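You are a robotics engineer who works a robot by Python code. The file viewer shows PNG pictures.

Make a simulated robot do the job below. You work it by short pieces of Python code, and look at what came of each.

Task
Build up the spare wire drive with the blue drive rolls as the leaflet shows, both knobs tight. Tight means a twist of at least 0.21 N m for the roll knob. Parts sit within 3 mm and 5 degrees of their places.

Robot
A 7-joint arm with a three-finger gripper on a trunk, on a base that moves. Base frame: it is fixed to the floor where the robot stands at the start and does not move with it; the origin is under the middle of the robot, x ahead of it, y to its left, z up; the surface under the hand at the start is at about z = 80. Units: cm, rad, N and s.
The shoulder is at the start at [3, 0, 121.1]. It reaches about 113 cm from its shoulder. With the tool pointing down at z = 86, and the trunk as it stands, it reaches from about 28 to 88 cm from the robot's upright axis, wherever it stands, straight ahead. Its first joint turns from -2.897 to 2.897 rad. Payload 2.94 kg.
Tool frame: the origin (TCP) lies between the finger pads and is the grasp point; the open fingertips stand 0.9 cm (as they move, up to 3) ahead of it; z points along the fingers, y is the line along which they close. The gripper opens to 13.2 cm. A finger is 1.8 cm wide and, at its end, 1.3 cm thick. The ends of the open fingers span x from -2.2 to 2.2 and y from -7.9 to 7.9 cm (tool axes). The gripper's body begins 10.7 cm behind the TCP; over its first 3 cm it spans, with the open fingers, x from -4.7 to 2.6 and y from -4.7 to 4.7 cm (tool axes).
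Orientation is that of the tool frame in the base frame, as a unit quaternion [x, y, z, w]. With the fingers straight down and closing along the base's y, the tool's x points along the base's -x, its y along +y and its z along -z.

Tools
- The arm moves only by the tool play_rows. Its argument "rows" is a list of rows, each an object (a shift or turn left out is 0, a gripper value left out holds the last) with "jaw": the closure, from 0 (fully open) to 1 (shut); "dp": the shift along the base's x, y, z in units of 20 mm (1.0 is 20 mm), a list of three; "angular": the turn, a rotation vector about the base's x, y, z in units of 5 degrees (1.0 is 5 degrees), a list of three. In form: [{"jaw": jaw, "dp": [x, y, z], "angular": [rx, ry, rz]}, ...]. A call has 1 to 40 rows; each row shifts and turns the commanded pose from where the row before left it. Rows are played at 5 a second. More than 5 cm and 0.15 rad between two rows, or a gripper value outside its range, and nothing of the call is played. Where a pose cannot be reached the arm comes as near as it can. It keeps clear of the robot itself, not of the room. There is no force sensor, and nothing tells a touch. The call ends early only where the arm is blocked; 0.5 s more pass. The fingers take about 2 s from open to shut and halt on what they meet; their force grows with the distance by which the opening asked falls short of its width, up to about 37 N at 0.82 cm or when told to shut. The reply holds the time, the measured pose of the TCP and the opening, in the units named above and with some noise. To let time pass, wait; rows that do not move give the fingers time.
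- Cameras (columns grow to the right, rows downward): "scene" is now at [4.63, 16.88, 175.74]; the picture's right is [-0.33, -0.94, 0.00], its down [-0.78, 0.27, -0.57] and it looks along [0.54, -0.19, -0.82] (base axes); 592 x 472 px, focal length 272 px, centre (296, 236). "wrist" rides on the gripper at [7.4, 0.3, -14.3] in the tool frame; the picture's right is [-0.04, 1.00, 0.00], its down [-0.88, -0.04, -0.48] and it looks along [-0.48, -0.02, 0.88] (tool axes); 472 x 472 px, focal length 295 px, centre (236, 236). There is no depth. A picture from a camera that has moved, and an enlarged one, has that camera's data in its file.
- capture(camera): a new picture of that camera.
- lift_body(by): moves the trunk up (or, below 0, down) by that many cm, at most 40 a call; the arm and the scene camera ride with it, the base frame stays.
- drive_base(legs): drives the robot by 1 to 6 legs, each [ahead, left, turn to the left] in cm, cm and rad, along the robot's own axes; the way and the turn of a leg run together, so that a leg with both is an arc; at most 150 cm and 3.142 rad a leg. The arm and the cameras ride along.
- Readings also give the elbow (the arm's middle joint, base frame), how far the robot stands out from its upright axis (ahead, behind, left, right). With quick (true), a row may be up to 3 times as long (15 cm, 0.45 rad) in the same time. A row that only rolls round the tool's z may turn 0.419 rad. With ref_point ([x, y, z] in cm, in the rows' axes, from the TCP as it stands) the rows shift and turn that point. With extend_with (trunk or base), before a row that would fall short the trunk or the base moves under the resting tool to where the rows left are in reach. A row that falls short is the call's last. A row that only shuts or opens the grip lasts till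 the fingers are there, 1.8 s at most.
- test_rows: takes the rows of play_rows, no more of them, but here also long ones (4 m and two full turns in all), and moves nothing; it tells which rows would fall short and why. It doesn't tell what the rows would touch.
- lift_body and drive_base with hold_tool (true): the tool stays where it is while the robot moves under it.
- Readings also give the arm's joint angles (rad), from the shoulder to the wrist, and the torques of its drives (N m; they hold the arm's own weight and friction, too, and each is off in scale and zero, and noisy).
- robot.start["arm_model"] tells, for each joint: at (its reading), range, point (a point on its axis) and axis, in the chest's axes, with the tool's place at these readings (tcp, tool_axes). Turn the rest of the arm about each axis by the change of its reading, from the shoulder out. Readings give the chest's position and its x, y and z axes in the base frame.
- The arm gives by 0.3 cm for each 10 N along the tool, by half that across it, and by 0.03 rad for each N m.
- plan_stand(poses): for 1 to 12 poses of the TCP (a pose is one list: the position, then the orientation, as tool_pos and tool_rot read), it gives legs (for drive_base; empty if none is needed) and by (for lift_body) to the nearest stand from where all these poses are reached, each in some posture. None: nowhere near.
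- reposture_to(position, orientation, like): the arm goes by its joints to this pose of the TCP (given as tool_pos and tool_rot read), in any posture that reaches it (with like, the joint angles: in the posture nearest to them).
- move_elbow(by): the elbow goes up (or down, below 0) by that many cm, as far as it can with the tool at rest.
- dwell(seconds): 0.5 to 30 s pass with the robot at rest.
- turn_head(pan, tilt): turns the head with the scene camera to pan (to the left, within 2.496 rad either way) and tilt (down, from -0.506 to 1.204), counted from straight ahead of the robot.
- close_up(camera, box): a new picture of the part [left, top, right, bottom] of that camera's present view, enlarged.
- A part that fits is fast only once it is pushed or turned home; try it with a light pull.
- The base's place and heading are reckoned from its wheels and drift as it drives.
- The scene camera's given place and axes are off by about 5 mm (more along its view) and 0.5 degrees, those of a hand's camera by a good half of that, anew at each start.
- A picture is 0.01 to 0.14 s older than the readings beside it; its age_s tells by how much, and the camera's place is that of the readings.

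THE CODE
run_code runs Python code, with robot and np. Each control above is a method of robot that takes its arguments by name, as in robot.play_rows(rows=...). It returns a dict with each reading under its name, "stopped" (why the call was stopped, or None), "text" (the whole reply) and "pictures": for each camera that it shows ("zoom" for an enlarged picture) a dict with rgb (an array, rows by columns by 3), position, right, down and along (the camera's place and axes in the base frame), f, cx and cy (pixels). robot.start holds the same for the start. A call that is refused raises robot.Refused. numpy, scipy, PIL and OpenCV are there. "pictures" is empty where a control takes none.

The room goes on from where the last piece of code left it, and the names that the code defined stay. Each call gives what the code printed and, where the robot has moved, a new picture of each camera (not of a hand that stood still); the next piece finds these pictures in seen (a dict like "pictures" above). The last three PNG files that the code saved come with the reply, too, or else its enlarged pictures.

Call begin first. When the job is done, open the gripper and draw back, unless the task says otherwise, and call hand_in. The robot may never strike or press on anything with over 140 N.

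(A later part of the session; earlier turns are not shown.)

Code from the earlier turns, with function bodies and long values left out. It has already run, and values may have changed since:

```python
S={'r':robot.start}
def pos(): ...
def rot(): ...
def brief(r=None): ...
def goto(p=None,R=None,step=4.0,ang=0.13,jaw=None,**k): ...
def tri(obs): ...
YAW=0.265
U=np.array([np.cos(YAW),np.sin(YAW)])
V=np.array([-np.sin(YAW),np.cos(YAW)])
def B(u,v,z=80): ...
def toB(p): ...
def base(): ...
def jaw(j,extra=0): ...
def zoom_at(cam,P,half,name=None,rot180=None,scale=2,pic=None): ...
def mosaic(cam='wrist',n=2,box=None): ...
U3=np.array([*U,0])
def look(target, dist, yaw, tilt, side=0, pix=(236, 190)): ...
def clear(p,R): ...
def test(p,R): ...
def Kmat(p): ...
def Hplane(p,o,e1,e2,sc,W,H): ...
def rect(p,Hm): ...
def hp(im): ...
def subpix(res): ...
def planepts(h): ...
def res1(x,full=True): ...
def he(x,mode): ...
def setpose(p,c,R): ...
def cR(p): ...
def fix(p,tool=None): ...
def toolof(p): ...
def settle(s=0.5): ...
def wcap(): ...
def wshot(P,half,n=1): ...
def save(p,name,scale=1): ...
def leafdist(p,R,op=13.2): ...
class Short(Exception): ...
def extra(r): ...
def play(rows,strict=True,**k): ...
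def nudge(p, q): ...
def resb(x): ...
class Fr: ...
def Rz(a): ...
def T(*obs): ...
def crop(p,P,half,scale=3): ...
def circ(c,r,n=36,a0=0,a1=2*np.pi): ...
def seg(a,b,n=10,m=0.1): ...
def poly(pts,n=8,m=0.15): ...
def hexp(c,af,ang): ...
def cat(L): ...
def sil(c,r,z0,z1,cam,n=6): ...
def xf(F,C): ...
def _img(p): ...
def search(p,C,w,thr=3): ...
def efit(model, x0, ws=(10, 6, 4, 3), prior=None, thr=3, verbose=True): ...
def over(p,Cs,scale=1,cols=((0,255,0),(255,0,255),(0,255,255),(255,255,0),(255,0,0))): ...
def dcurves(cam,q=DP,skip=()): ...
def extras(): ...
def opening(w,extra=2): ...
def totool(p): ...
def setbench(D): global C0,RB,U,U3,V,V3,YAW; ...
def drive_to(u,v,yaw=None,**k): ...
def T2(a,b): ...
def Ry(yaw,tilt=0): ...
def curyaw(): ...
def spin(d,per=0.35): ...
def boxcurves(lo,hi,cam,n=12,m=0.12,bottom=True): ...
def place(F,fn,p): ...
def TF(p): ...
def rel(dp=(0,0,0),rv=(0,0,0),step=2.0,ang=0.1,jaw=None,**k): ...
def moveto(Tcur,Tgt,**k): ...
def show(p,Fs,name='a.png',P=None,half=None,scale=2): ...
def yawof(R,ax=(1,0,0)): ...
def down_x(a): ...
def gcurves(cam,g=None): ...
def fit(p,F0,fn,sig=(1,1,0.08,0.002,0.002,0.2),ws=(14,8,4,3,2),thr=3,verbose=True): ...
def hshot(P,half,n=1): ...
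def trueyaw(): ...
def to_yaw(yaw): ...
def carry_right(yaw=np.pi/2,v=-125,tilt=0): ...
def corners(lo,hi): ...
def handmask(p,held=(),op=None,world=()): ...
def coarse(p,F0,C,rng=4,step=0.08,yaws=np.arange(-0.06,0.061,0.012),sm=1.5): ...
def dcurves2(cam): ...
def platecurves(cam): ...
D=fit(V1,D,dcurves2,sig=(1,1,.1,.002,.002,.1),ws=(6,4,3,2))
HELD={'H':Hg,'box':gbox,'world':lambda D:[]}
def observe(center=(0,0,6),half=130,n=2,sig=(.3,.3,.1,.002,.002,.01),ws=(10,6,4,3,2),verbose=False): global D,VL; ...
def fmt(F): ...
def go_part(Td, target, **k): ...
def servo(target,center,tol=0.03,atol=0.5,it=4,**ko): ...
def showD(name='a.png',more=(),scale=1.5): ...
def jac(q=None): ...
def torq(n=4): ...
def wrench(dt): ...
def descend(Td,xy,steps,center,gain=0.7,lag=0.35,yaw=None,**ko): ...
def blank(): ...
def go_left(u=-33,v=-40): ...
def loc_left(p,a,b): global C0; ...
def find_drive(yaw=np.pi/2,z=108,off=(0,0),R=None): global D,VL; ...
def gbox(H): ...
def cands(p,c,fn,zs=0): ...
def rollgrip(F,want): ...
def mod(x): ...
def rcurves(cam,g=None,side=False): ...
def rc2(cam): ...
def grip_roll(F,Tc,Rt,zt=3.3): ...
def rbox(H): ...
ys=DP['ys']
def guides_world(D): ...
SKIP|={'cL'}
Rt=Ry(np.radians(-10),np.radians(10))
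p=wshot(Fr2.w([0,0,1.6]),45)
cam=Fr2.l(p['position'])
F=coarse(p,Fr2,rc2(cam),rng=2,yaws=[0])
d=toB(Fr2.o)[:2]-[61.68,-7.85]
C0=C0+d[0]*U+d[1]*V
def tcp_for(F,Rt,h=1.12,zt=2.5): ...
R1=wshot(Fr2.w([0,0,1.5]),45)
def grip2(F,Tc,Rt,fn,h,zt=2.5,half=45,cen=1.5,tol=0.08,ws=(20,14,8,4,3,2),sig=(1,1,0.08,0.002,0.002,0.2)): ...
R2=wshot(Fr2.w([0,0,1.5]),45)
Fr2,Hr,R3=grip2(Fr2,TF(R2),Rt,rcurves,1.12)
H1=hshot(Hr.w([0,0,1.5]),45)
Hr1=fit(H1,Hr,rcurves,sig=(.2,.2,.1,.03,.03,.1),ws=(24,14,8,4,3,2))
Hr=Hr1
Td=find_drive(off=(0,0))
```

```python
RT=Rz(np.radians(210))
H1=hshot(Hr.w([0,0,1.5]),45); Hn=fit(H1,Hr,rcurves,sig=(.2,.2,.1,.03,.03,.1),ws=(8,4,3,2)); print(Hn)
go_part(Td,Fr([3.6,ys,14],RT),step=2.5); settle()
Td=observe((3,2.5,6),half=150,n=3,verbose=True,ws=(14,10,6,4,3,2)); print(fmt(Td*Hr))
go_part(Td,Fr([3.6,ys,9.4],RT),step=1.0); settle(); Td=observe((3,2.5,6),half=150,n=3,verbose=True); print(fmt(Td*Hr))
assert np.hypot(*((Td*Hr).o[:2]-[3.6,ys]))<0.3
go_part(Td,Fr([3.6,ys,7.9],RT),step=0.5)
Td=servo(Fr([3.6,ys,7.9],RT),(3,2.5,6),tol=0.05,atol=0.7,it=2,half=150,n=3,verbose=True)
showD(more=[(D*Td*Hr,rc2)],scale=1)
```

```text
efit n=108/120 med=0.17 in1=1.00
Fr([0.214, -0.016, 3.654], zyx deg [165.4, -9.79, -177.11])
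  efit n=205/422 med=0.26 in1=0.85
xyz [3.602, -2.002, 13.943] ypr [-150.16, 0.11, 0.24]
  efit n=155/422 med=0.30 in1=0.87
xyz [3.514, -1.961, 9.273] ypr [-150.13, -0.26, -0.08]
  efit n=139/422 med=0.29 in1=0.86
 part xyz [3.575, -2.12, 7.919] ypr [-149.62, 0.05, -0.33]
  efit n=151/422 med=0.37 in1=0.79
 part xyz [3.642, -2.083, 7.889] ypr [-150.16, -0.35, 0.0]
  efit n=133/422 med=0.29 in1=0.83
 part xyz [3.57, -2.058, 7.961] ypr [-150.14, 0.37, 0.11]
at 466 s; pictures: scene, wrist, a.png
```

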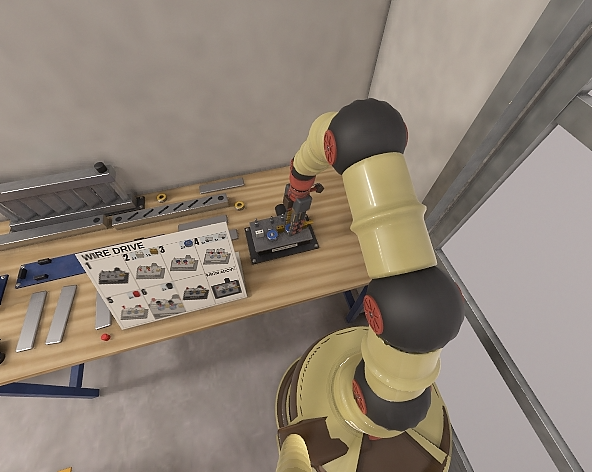

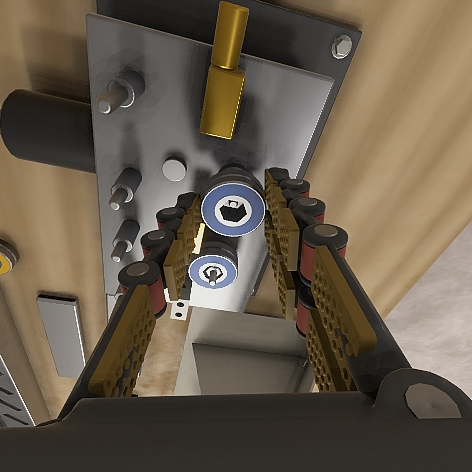

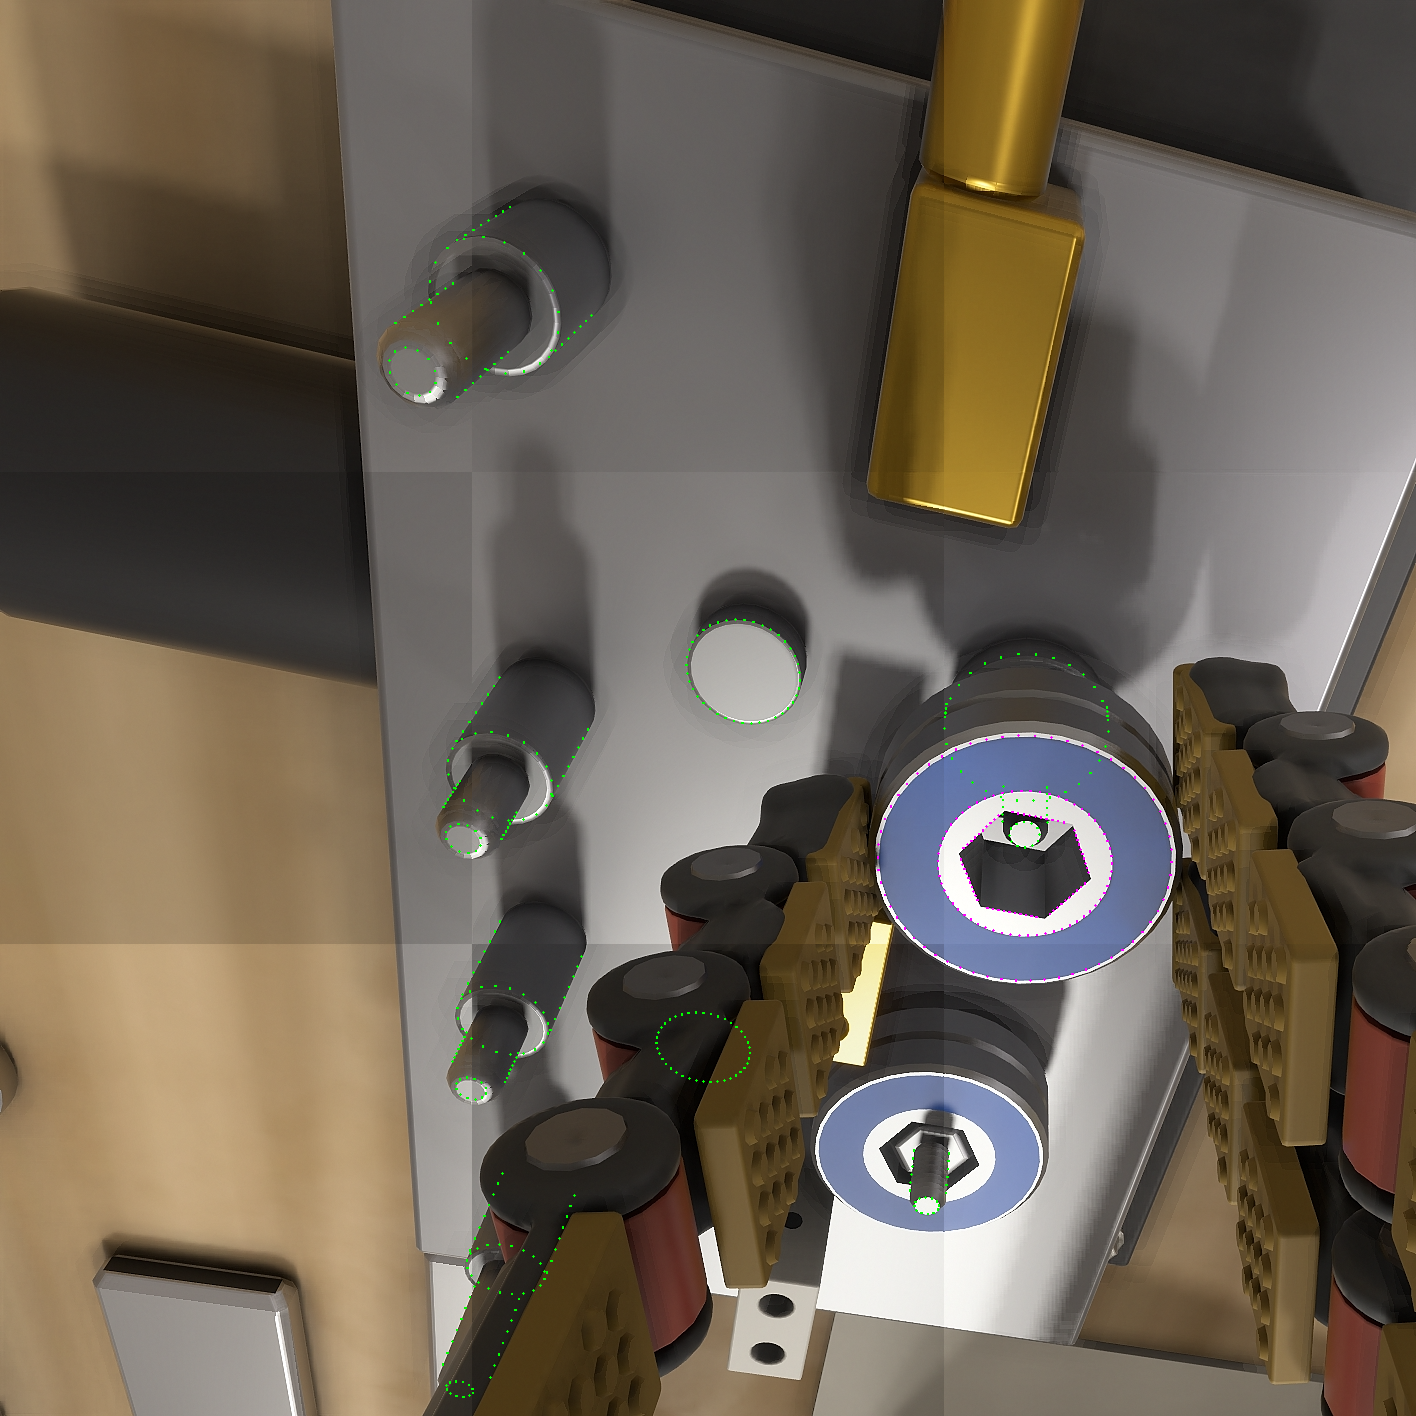

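```python
Td=descend(Td,(3.6,ys),[0.36]*5+[0.2]*3,(3,2.5,6),half=150,n=3,lag=0.35)
H2=hshot(Hr.w([0,0,1.5]),45); Hn=fit(H2,Hr,rcurves,sig=(.2,.2,.1,.03,.03,.1),ws=(14,8,4,3,2)); print(Hn); show(H2,[(Hn,rc2)])
```

```text
cmd z 7.60 xyz [3.66, -2.019, 7.613] ypr [-150.12, 0.46, 0.21] F [-0.1 -0.6  0.2]
 cmd z 7.24 xyz [3.598, -2.014, 7.242] ypr [-150.1, 0.53, 0.16] F [-3.4 -0.1 -0.4]
 cmd z 6.88 xyz [3.6, -2.049, 6.835] ypr [-150.13, 0.39, 0.09] F [-0.9 -0.1  0.2]
 cmd z 6.52 xyz [3.633, -1.988, 6.464] ypr [-150.1, 0.34, 0.18] F [-1.   1.4  0.3]
 cmd z 6.16 xyz [3.616, -1.999, 6.221] ypr [-150.11, 0.38, 0.15] F [-0.7 -2.  -2.1]
 cmd z 5.96 xyz [3.618, -2.005, 6.229] ypr [-150.16, 0.39, 0.03] F [-0.9 -2.3 -6.4]
 cmd z 5.76 xyz [3.613, -2.0, 6.202] ypr [-150.1, 0.28, 0.11] F [ -0.8  -1.1 -10.5]
 lagging
  efit n=109/120 med=0.14 in1=0.99
Fr([0.197, -0.017, 3.661], zyx deg [165.47, -9.34, -177.25])
at 479 s; pictures: scene, wrist, a.png
```

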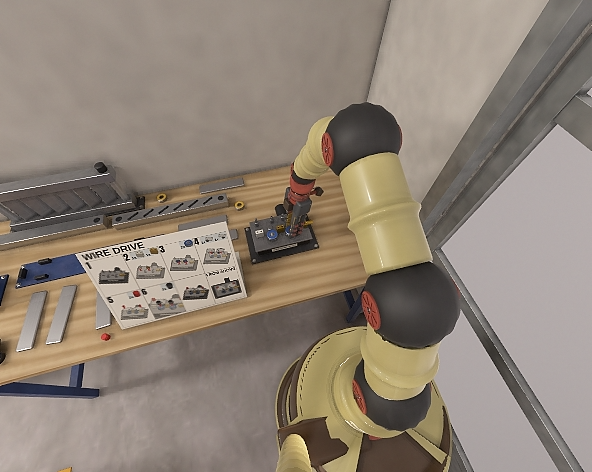

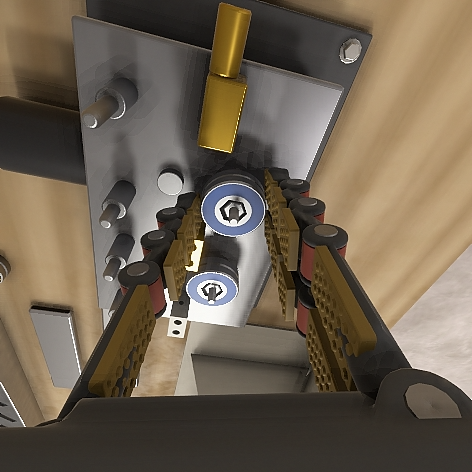

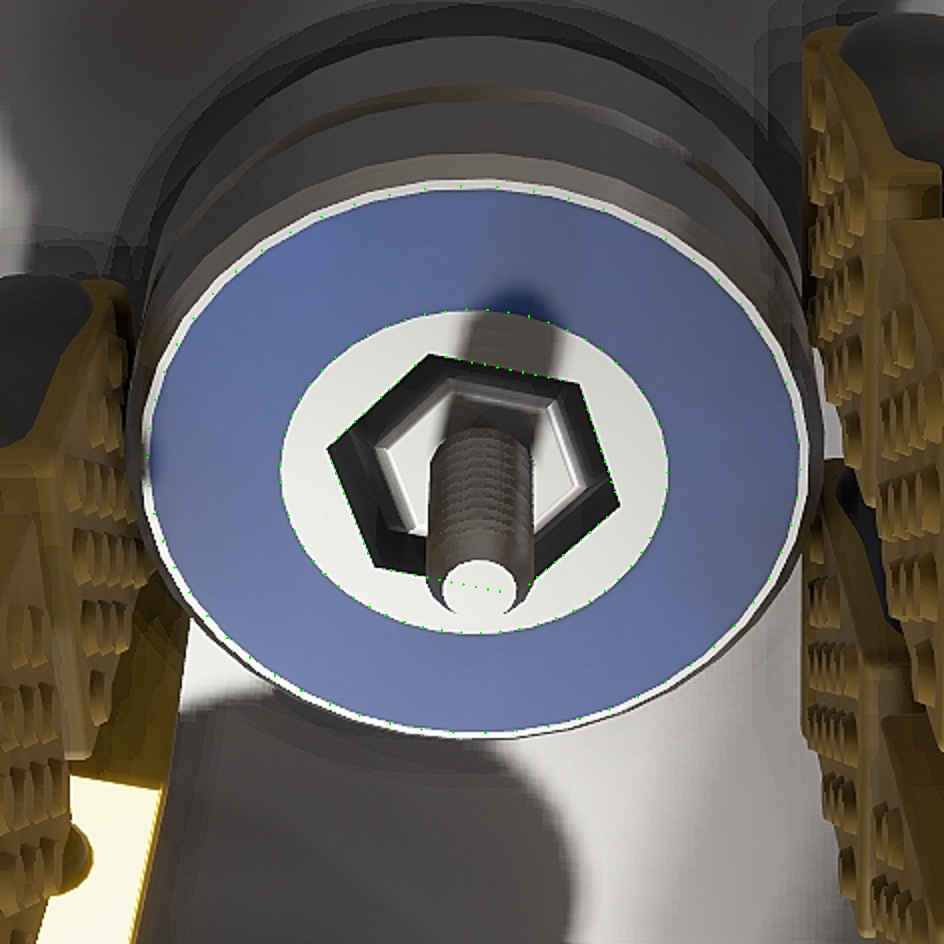

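```python
rel([0,0,0.4],step=0.3); opening(4.8,2); rel([0,0,3],step=1); rel([0,0,9],step=3); HELD['H']=None
SKIP|={'cR'}
def rolls_world(D): return guides_world(D)
goto(D.w([0,-3,24]),Ry(np.pi/2)); to_yaw(0.0); opening(12)
goto(D.w([0,-9,17]),Ry(0),step=2.5); settle()
Td=observe((0,0,7),half=120,verbose=True,ws=(14,10,6,4,3,2))
out=[]
for s in(-1,1):
    F=fit(VL,D*Fr([3.6*s,ys,6.1],Rz(np.pi/2)),rc2,sig=(.05,.05,1,.001,.001,.05),ws=(6,4,3,2)); print(fmt(D.inv()*F)); out.append((F,rc2))
showD(more=out)
opening(13.2)
go_left(-36,-42)
goto(B(8,-22,110),Ry(0)); goto(B(8,-14,102),Ry(0)); settle()
A5=wshot(B(13,-13,81),135,3); save(A5,'b.png')
```

```text
efit n=270/384 med=0.19 in1=0.88
  efit n=142/180 med=0.12 in1=0.96
xyz [-3.643, -2.023, 6.166] ypr [89.35, 0.02, -0.01]
  efit n=136/180 med=0.09 in1=0.93
xyz [3.554, -2.085, 6.177] ypr [90.32, -0.0, -0.01]
base [4.67, -14.12, 0.35] [-36.21 -38.46   0.  ] None []
at 503 s; pictures: scene, wrist, a.png, b.png
```

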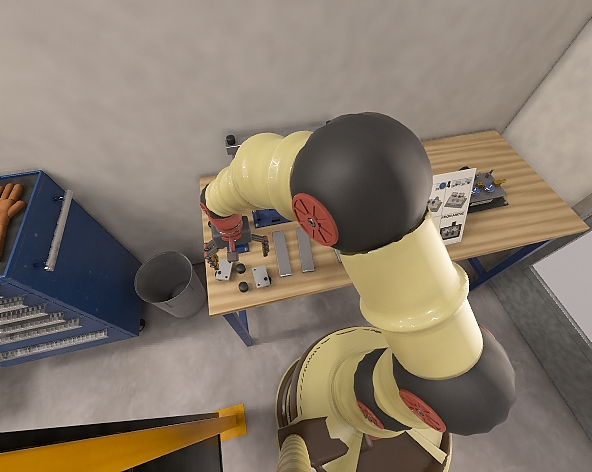

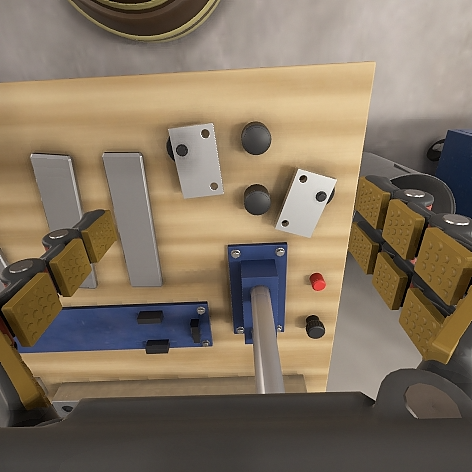

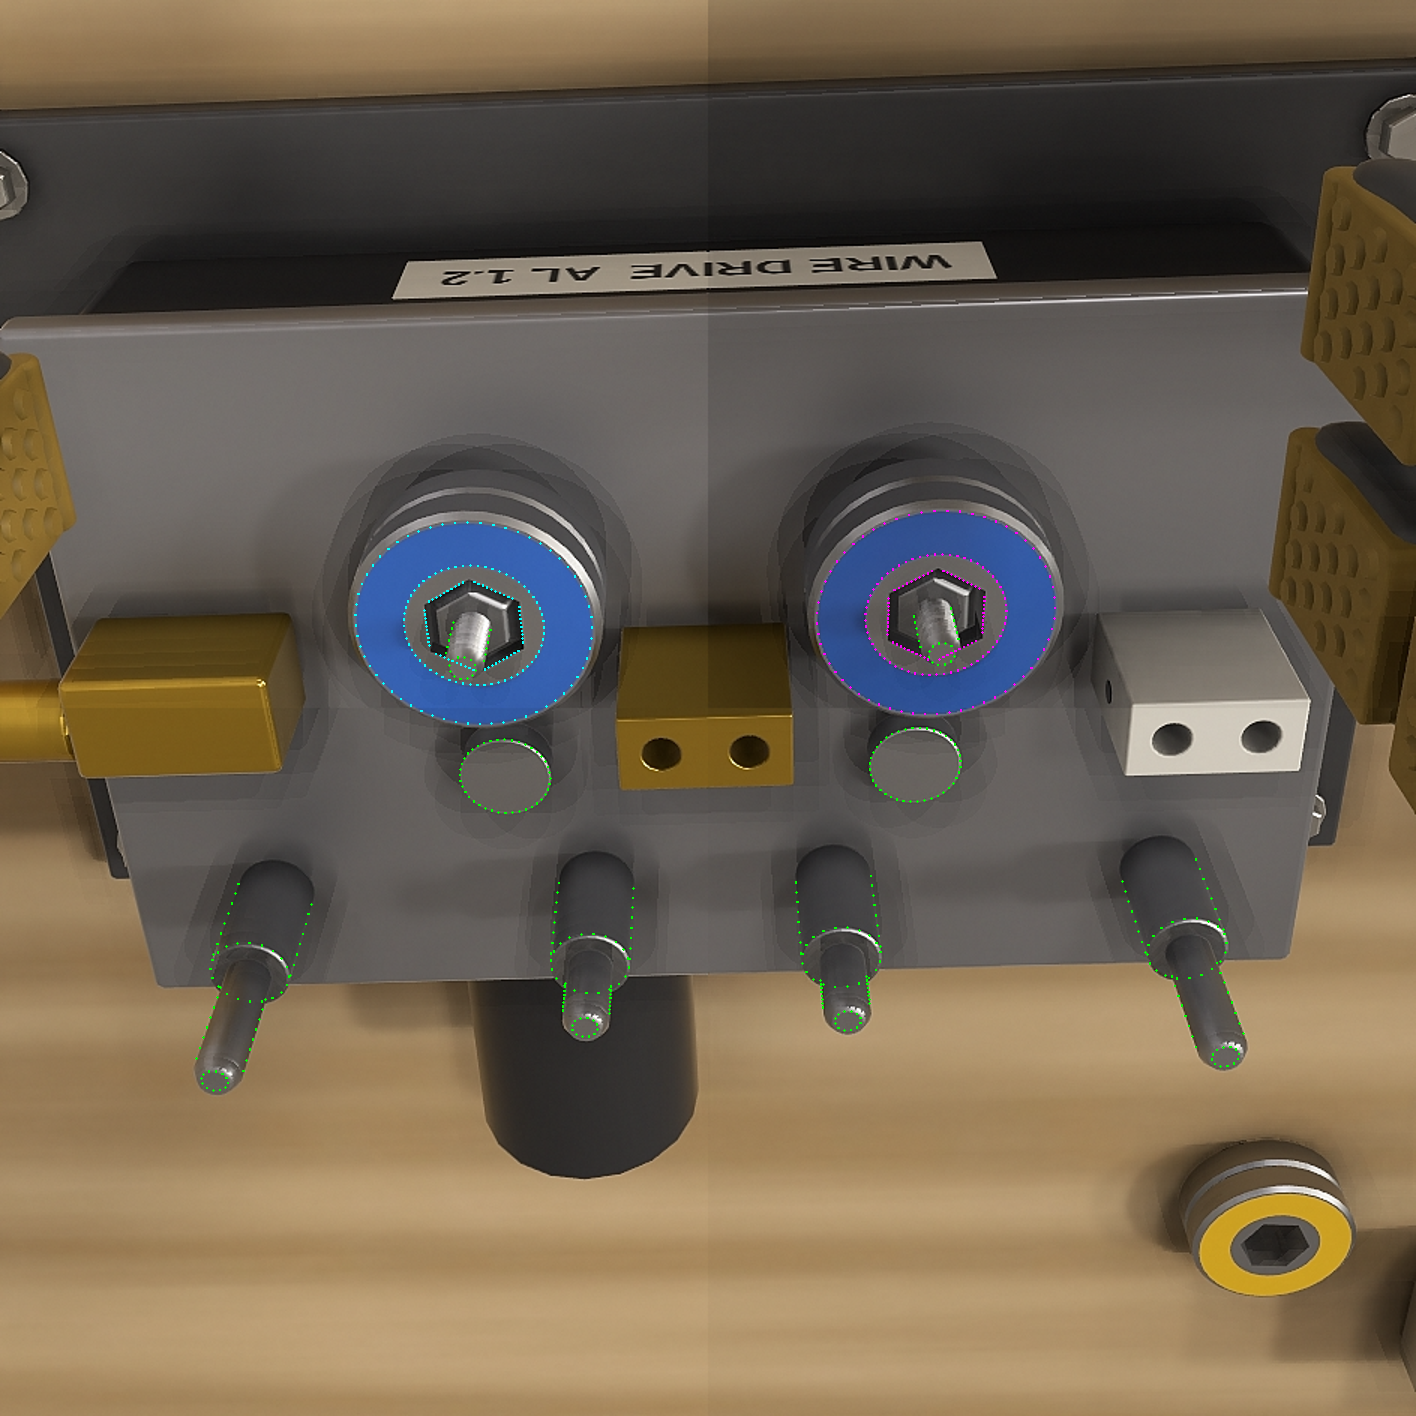

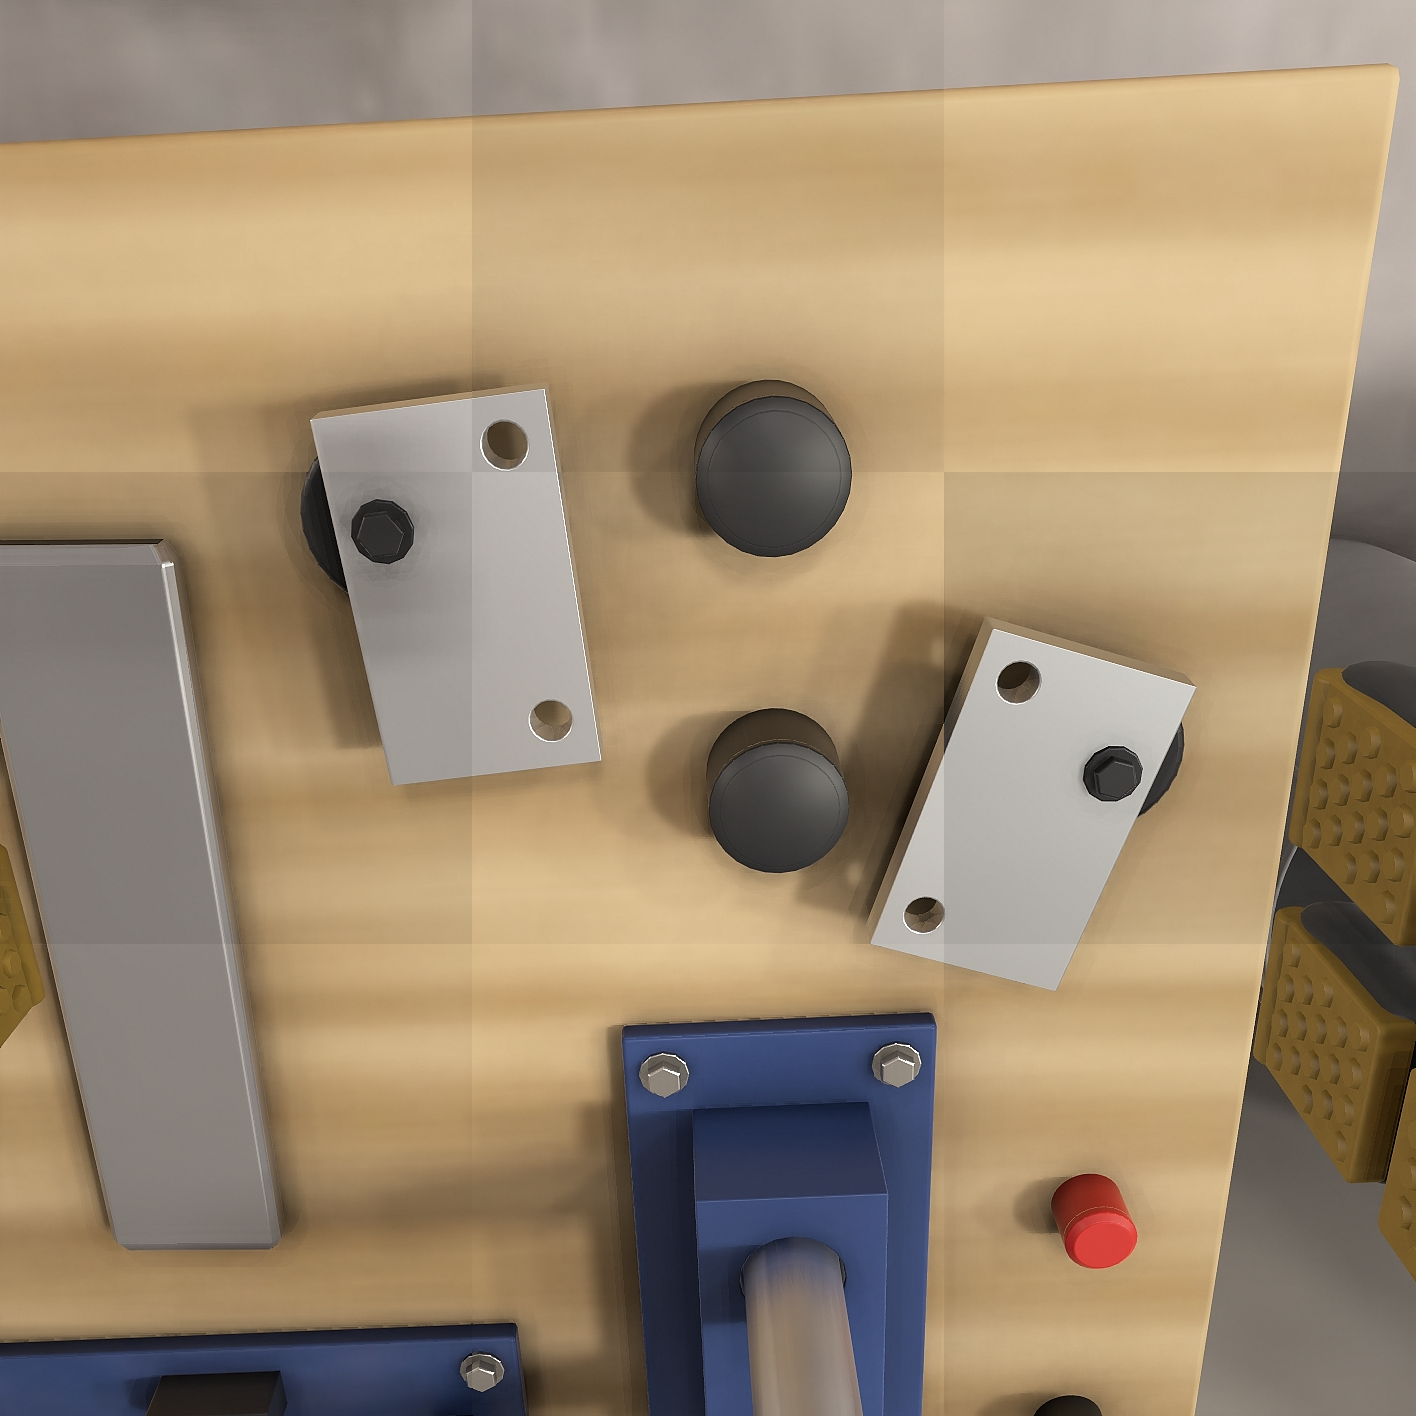

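```python
loc_left(A5,(665,1078),(898,1068))
goto(B(0,-24,97),Ry(0.2)); settle(); A6=wshot(B(13,-14,81),135,3); save(A6,'a.png')
goto(B(3,-5,97),Ry(-0.1)); settle(); A7=wshot(B(13,-13,81),135,3); save(A7,'b.png')
```

```text
left offset [0.12 1.95] 6.166480756455358
at 507 s; pictures: scene, wrist, a.png, b.png
```

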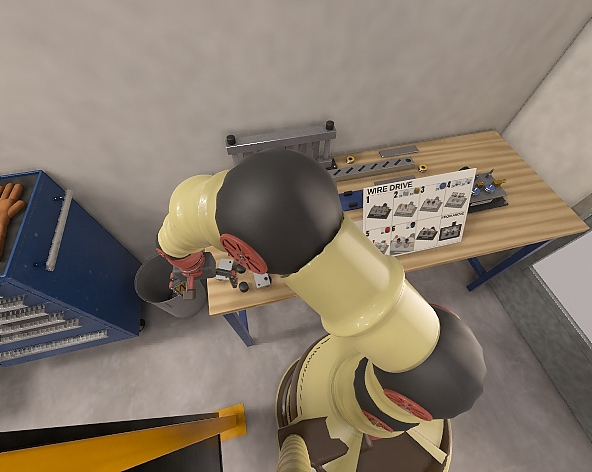

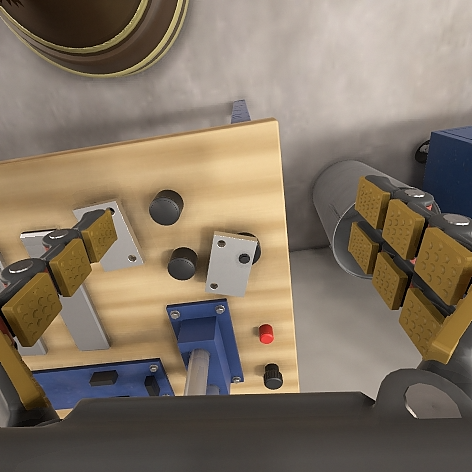

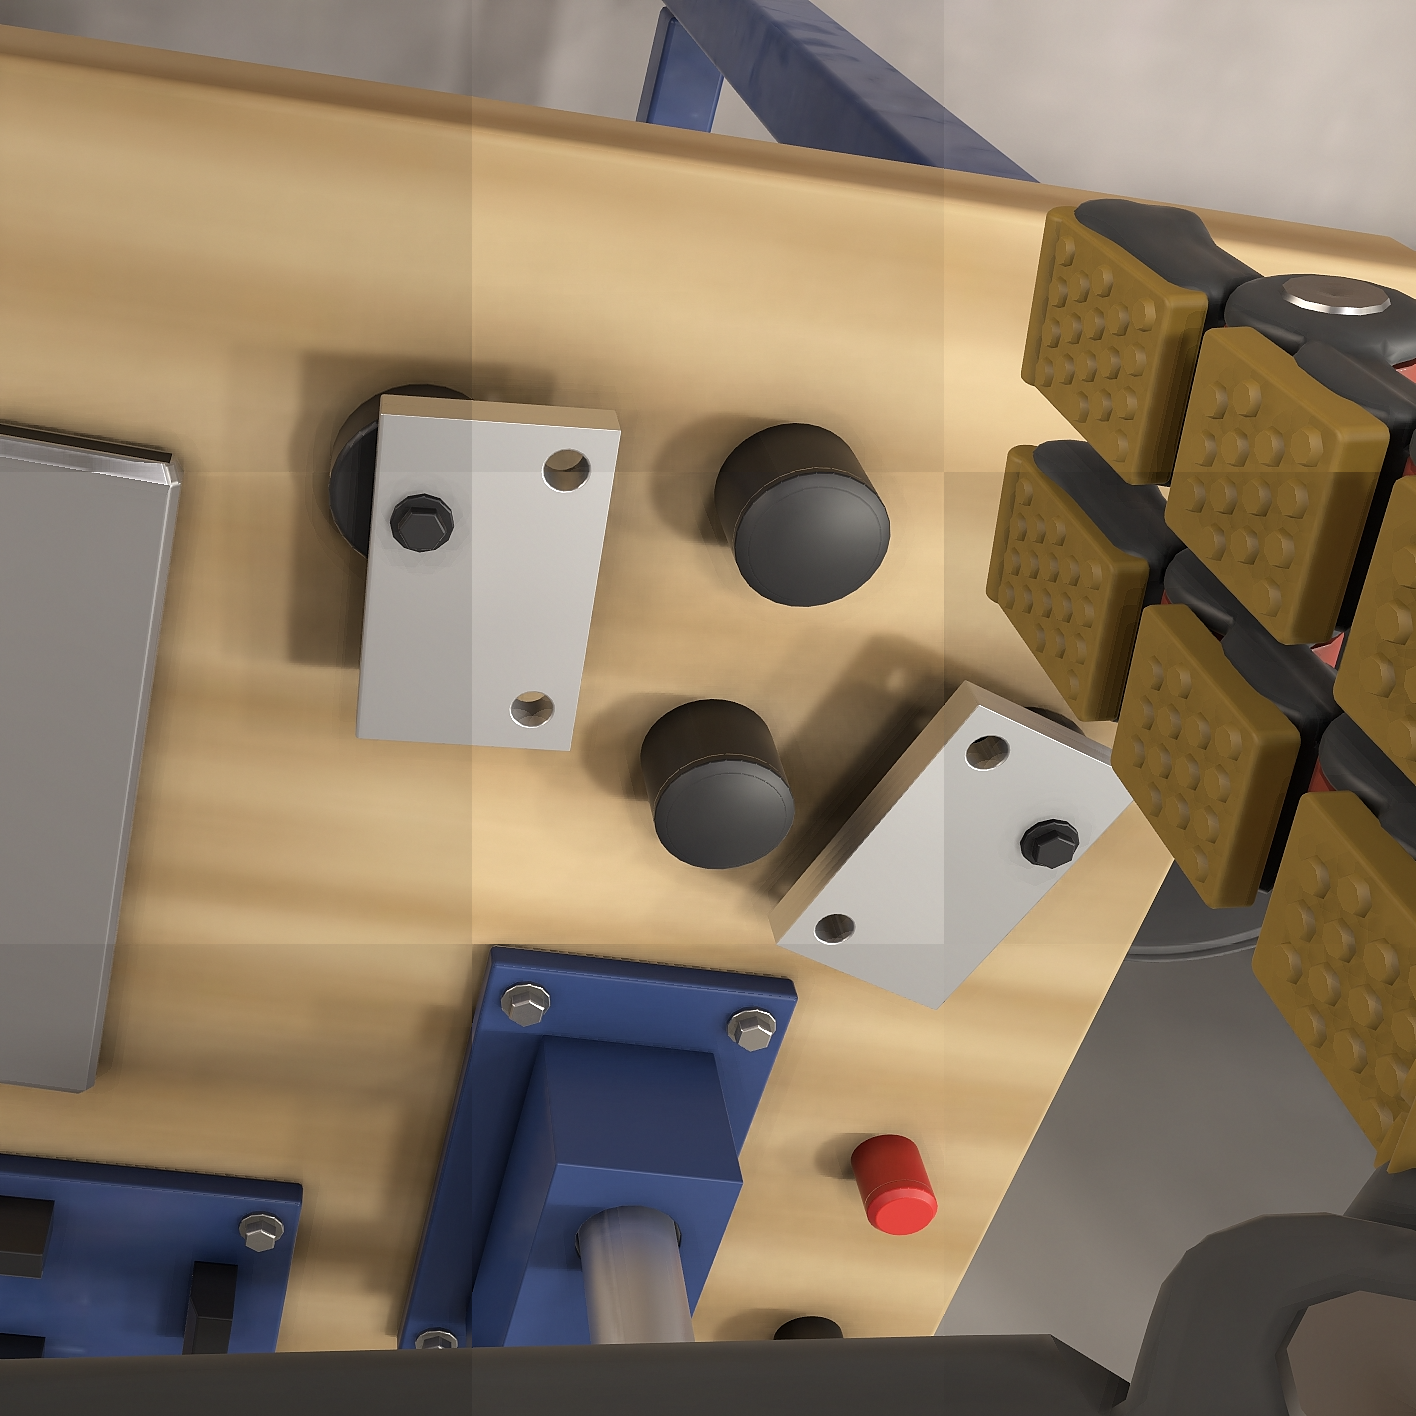

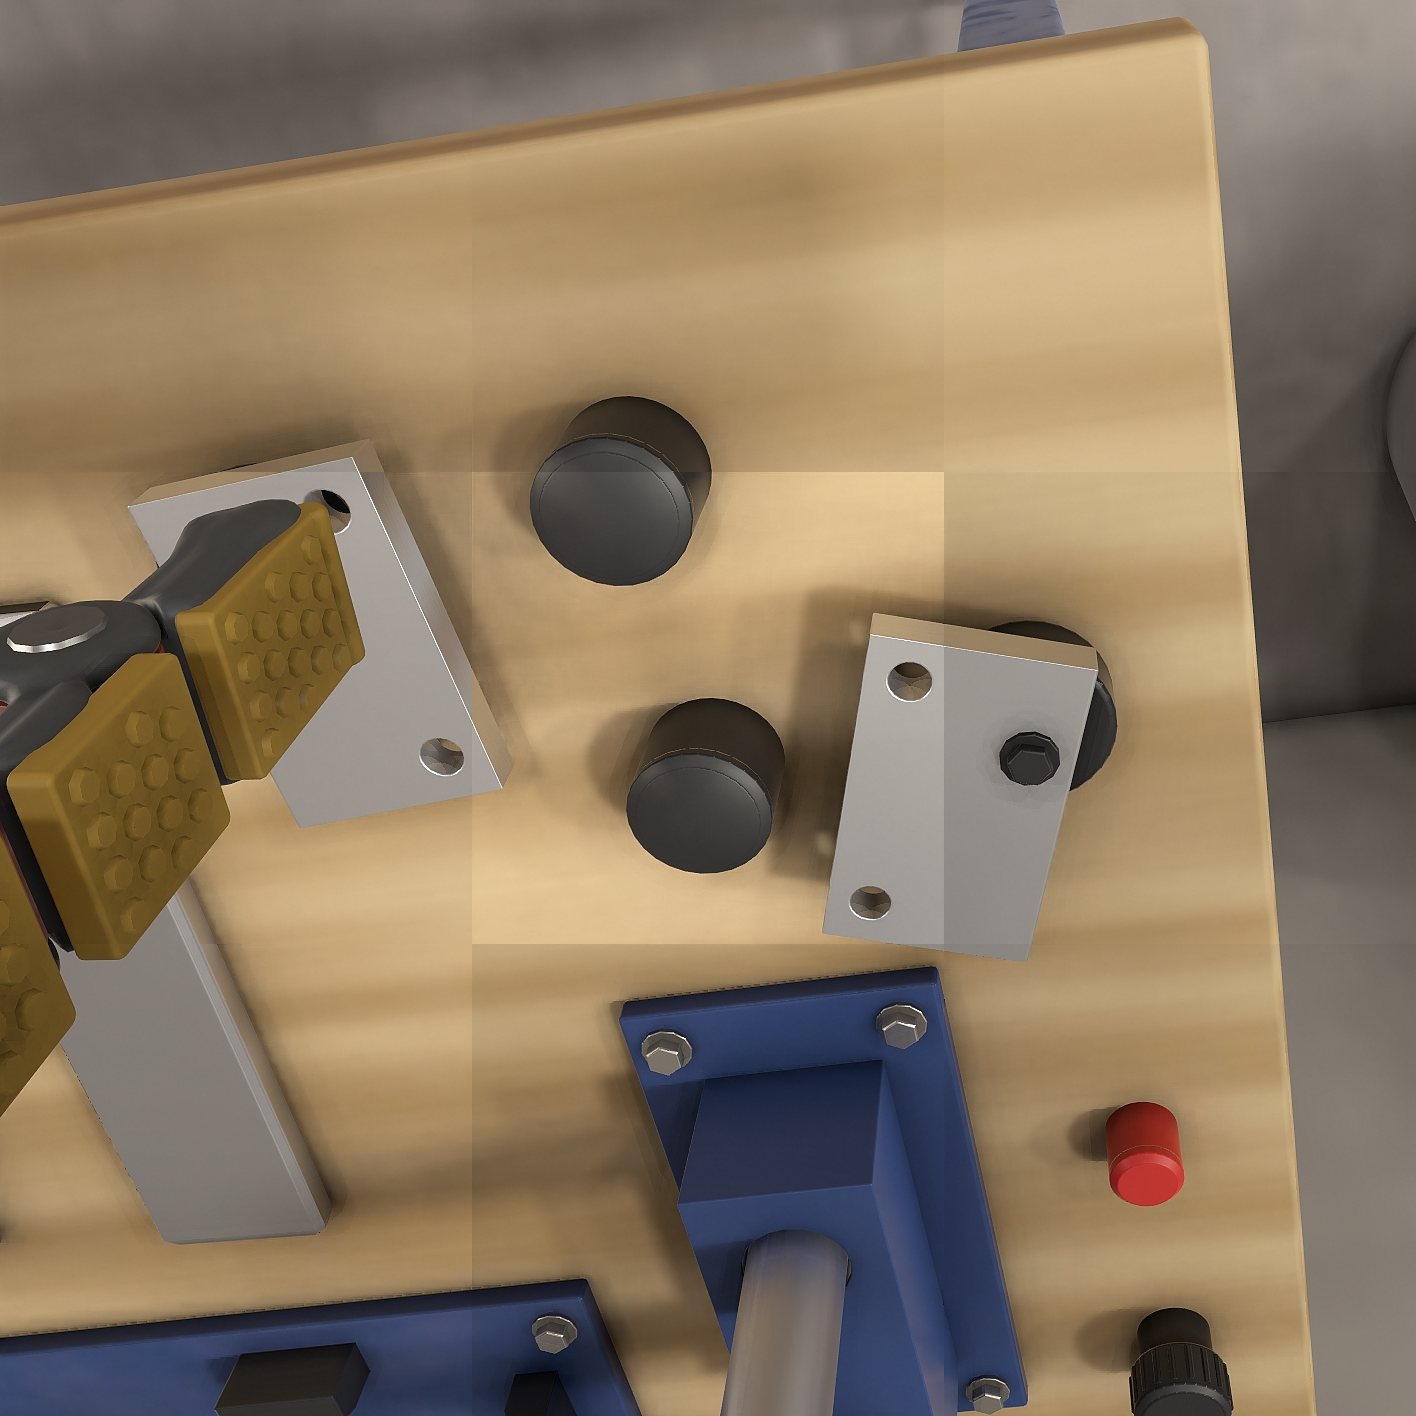

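```python
def T3(*obs):
    P,e=tri([(p,u,v) for p,(u,v) in obs]); return P,np.round(np.abs(e).max(),1)
armA={'h1':T3((A5,(505,445)),(A6,(567,470))),'h2':T3((A5,(551,721)),(A6,(532,709)),(A7,(442,757))),
 'c1':T3((A5,(546,389)),(A6,(621,431)),(A7,(352,458))),'c2':T3((A5,(601,761)),(A6,(570,751)),(A7,(502,788))),
 'c3':T3((A5,(394,785)),(A6,(357,738)),(A7,(301,828))),'c4':T3((A5,(311,420)),(A6,(380,414)),(A7,(129,506))),'b':T3((A5,(380,535)),(A6,(422,529))),
 'c1low':T3((A6,(616,411)),(A7,(369,440)))}
armB={'h1':T3((A5,(1019,682)),(A6,(987,753)),(A7,(909,682))),'h2':T3((A5,(924,915)),(A6,(835,929)),(A7,(870,902))),
 'c1':T3((A5,(994,629)),(A6,(979,704)),(A7,(871,634))),'c2':T3((A5,(872,943)),(A6,(777,941)),(A7,(823,932))),
 'c3':T3((A5,(1055,990)),(A6,(936,1009)),(A7,(1027,961))),'c4':T3((A5,(1196,687)),(A7,(1097,670))),'b':T3((A5,(1117,779)),(A6,(1055,851)),(A7,(1029,766))),
 'c1low':T3((A5,(985,619)),(A6,(966,681)),(A7,(874,613)))}
for a in(armA,armB):
    for k,(P,e) in a.items(): print(k,toB(P),e)
    print()
print('cap1',toB(T3((A5,(773,478)),(A6,(811,540)),(A7,(611,511)))[0]),'cap2',toB(T3((A5,(779,808)),(A6,(724,812)),(A7,(700,813)))[0]))
print('red',toB(T3((A5,(1101,1244)),(A6,(902,1216)),(A7,(1146,1186)))[0]))
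```

```text
h1 [  6.47 -19.01  82.74] 0.9
h2 [ 12.42 -18.54  82.79] 0.6
c1 [  5.42 -18.11  82.79] 1.3
c2 [ 13.39 -17.47  82.82] 0.9
c3 [ 13.81 -22.27  82.78] 0.7
c4 [  5.83 -22.97  82.67] 0.4
b [  8.1  -21.76  83.1 ] 0.7
c1low [  5.4  -18.11  81.87] 1.3

h1 [11.95 -8.14 82.86] 0.7
h2 [ 17.59 -10.01  82.86] 0.6
c1 [10.74 -8.73 82.79] 1.2
c2 [ 18.32 -11.24  82.79] 1.8
c3 [19.84 -6.69 82.81] 1.0
c4 [12.26 -4.19 82.8 ] 0.4
b [14.14 -5.87 83.27] 1.1
c1low [10.76 -8.74 81.86] 1.7

cap1 [  7.41 -13.49  82.45] cap2 [ 14.87 -13.42  82.44]
red [28.28 -4.66 82.21]
at 507 s; pictures: none, as the robot has not moved
```

```python
AP=dict(a=1.0,b=7.0,yb=1.0,yf=3.8,T=0.95,r=0.47); AH=2.7
def acurves(s,cam,g=None):
    g=g or AP; xs=sorted([-g['a']*s,g['b']*s])
    return cat([boxcurves([xs[0],-g['yf'],AH-g['T']],[xs[1],g['yb'],AH],cam,n=16,m=0.06),circ([0,0,AH],g['r'],30),circ([6*s,0,AH],g['r'],30)])
aR=lambda cam:acurves(1,cam); aL=lambda cam:acurves(-1,cam)
def armframe(a,s):
    d=(a['h2'][0]-a['h1'][0])*s; o=a['h1'][0].copy(); o[2]=82.8-AH; return Fr(o,Rz(np.arctan2(d[1],d[0])))
FA=armframe(armA,1); FB=armframe(armB,-1)
pics=[A5,A6,A7]
for p in pics: handmask(p); _img(p)
cams=[[F.l(p['position']) for p in pics] for F in(FA,FB)]
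def mod(x):
    g=dict(zip(AP.keys(),x[7:13])); out=[]
    for i,p in enumerate(pics):
        q=nudge(p,x[13+6*i:19+6*i])
        for k,s in enumerate((1,-1)):
            F=Fr([x[3*k],x[3*k+1],x[6]],Rz(x[3*k+2])); out.append((q,xf(F,acurves(s,cams[k][i],g))))
    return out
x=efit(mod,np.r_[FA.o[:2],yawof(FA.R),FB.o[:2],yawof(FB.R),80.1,list(AP.values()),np.zeros(18)],ws=(6,4,3,2),prior=lambda x:x[13:]/np.tile([.001]*3+[.05]*3,3)*0.3)
print(x[:7],dict(zip(AP.keys(),np.round(x[7:13],3).tolist())),x[13:].reshape(3,6)*[1000,1000,1000,1,1,1])
M=mod(x); over(M[2][0],[M[2][1],M[3][1]]).save('a.png')
```

```text
efit n=861/1224 med=0.15 in1=0.97
[38.02 20.23  0.42 39.64 32.42 -3.12 79.92] {'a': 0.991, 'b': 7.093, 'yb': 0.993, 'yf': 3.894, 'T': 0.97, 'r': 0.471} [[ 1.67  0.36 -0.47  0.01 -0.03  0.06]
 [ 0.33 -0.78 -1.01  0.03 -0.02 -0.09]
 [ 0.27  0.83  1.33 -0.04  0.05  0.04]]
at 507 s; pictures: a.png
```

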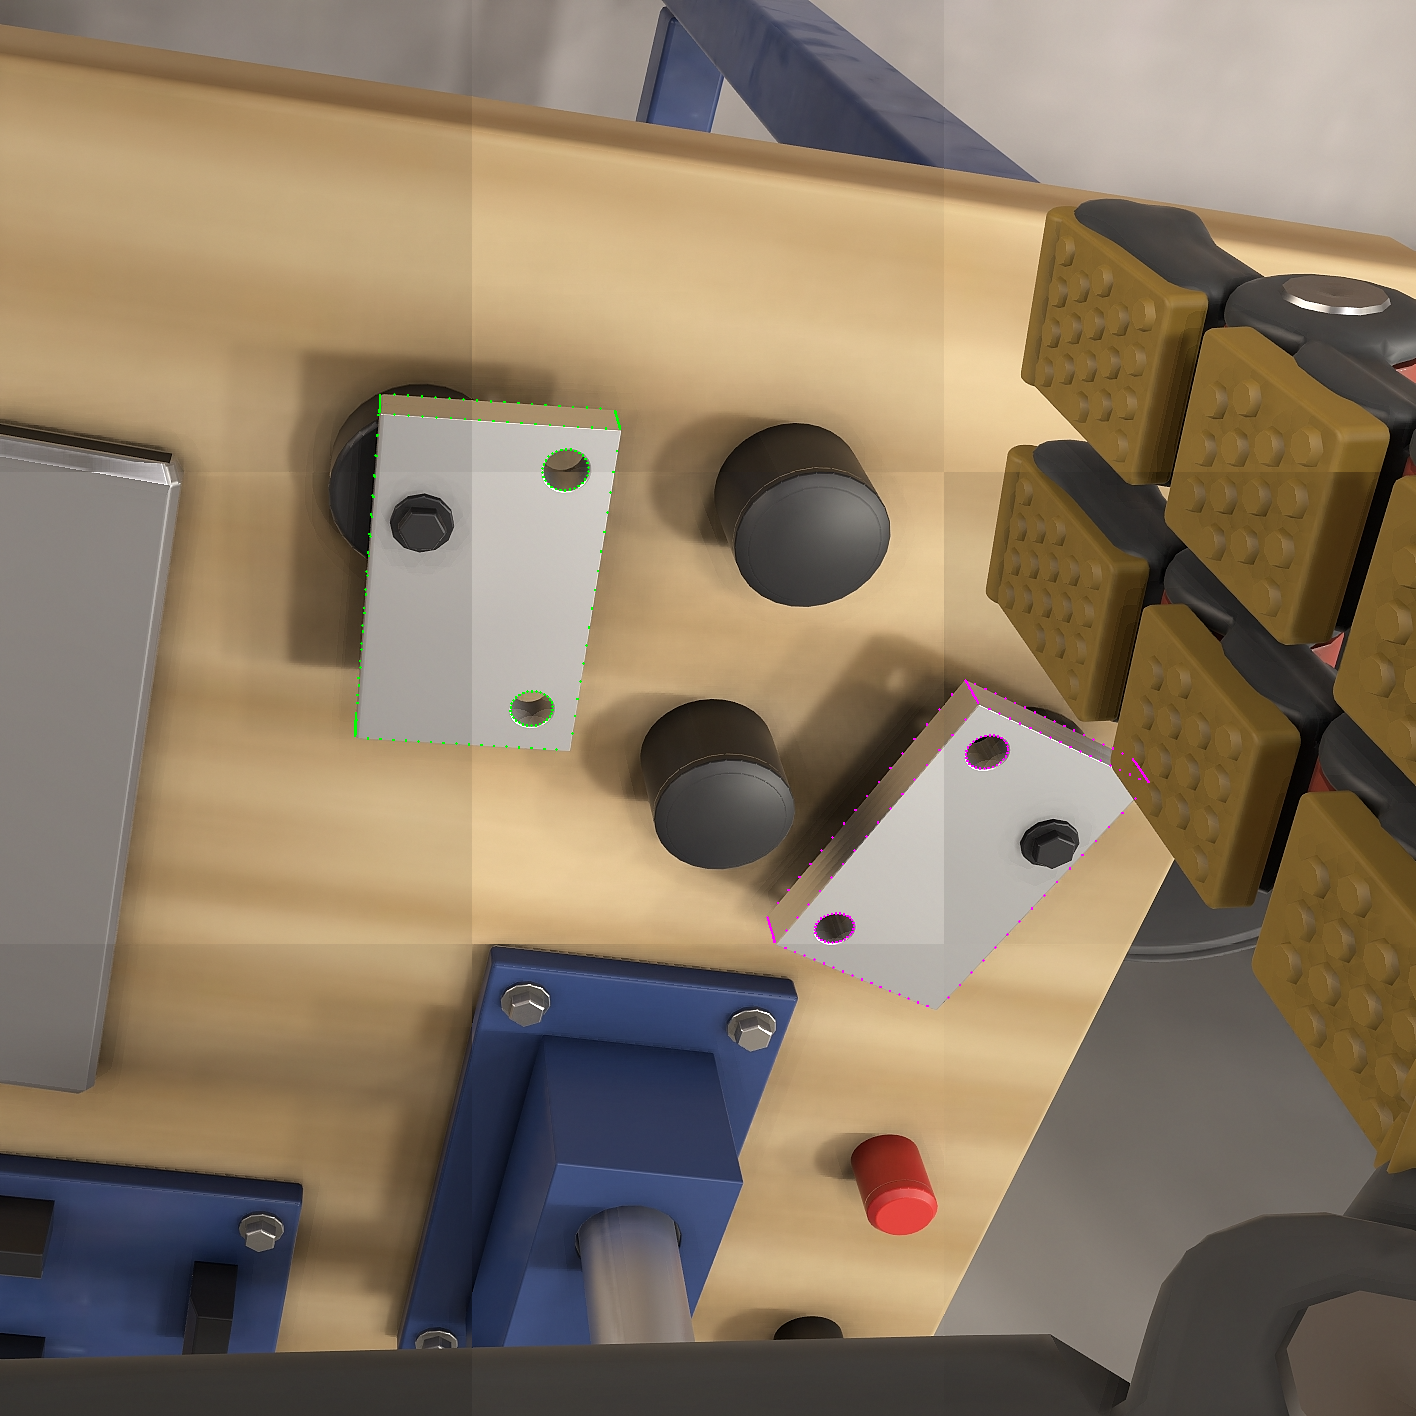

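```python
AP.update(zip(AP.keys(),x[7:13]))
FA=Fr([x[0],x[1],x[6]],Rz(x[2])); FB=Fr([x[3],x[4],x[6]],Rz(x[5]))
def abox(s):
    xs=sorted([-1.05*s,7.15*s])
    return lambda H:H.w(np.vstack([corners([xs[0],-3.95,1.65],[xs[1],1.05,2.75]),circ([1.4*s,-2.86,0],2.05,16)[0],circ([1.4*s,-2.86,1.6],2.05,16)[0]]))
def grip_arm(F,fn,Tc,G,half=100):
    # G: wanted tool pose in the arm's frame
    for i in range(4):
        moveto(Tc,Fr(F.o,Rz(yawof(F.R)))*G,step=1.0); settle()
        p=wshot((F*G).w([0,0,2]),half,2); handmask(p); F=fit(p,Fr(F.o,Rz(yawof(F.R))),fn,ws=(14,8,4,3,2)); Tc=TF(p); H=Tc.inv()*F
        e=F.l(Tc.o)-G.o; print(F,fmt(F.inv()*Tc))
        if abs(e[1])<0.08 and abs(e[0])<0.15 and abs(e[2])<0.08: break
    return F,H,p
GA=Fr([2.0,-1.45,4.77],down_x(np.pi))
opening(5.9)
Tt=FA*GA; print(toB(Tt.o),np.degrees(yawof(Tt.R,(-1,0,0))-YAW))
goto(Tt.o+[0,0,12],Tt.R,step=3); settle()
p=wshot(FA.w([3,-1.5,2.7]),100,2); handmask(p); FA=fit(p,FA,aR,ws=(14,8,4,3,2)); print(FA)
FA,_,p=grip_arm(FA,aR,TF(p),Fr(GA.o+[0,0,1.5],GA.R))
FA,HA,p=grip_arm(FA,aR,TF(p),GA)
show(p,[(FA,aR)],scale=1.5)
```

```text
[  8.63 -20.33  84.69] 4.693794956870493
  efit n=125/172 med=0.22 in1=0.98
Fr([38.113, 20.15, 79.929], zyx deg [23.83, 0.01, -0.02])
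  efit n=146/172 med=0.30 in1=0.97
Fr([38.084, 20.218, 79.906], zyx deg [23.92, -0.08, -0.01]) xyz [2.094, -1.464, 6.126] ypr [-179.8, 0.11, 179.76]
  efit n=148/172 med=0.33 in1=0.97
Fr([38.036, 20.206, 79.933], zyx deg [23.96, -0.07, -0.01]) xyz [2.086, -1.44, 6.265] ypr [179.71, -0.15, -179.82]
  efit n=143/172 med=0.31 in1=0.99
Fr([38.062, 20.203, 79.861], zyx deg [23.92, -0.05, 0.02]) xyz [1.921, -1.359, 4.674] ypr [-179.82, -0.23, -179.72]
  efit n=150/172 med=0.33 in1=0.99
Fr([38.03, 20.204, 79.924], zyx deg [23.85, -0.12, -0.0]) xyz [2.014, -1.502, 4.749] ypr [-179.81, -0.16, 179.87]
at 518 s; pictures: scene, wrist, a.png
```

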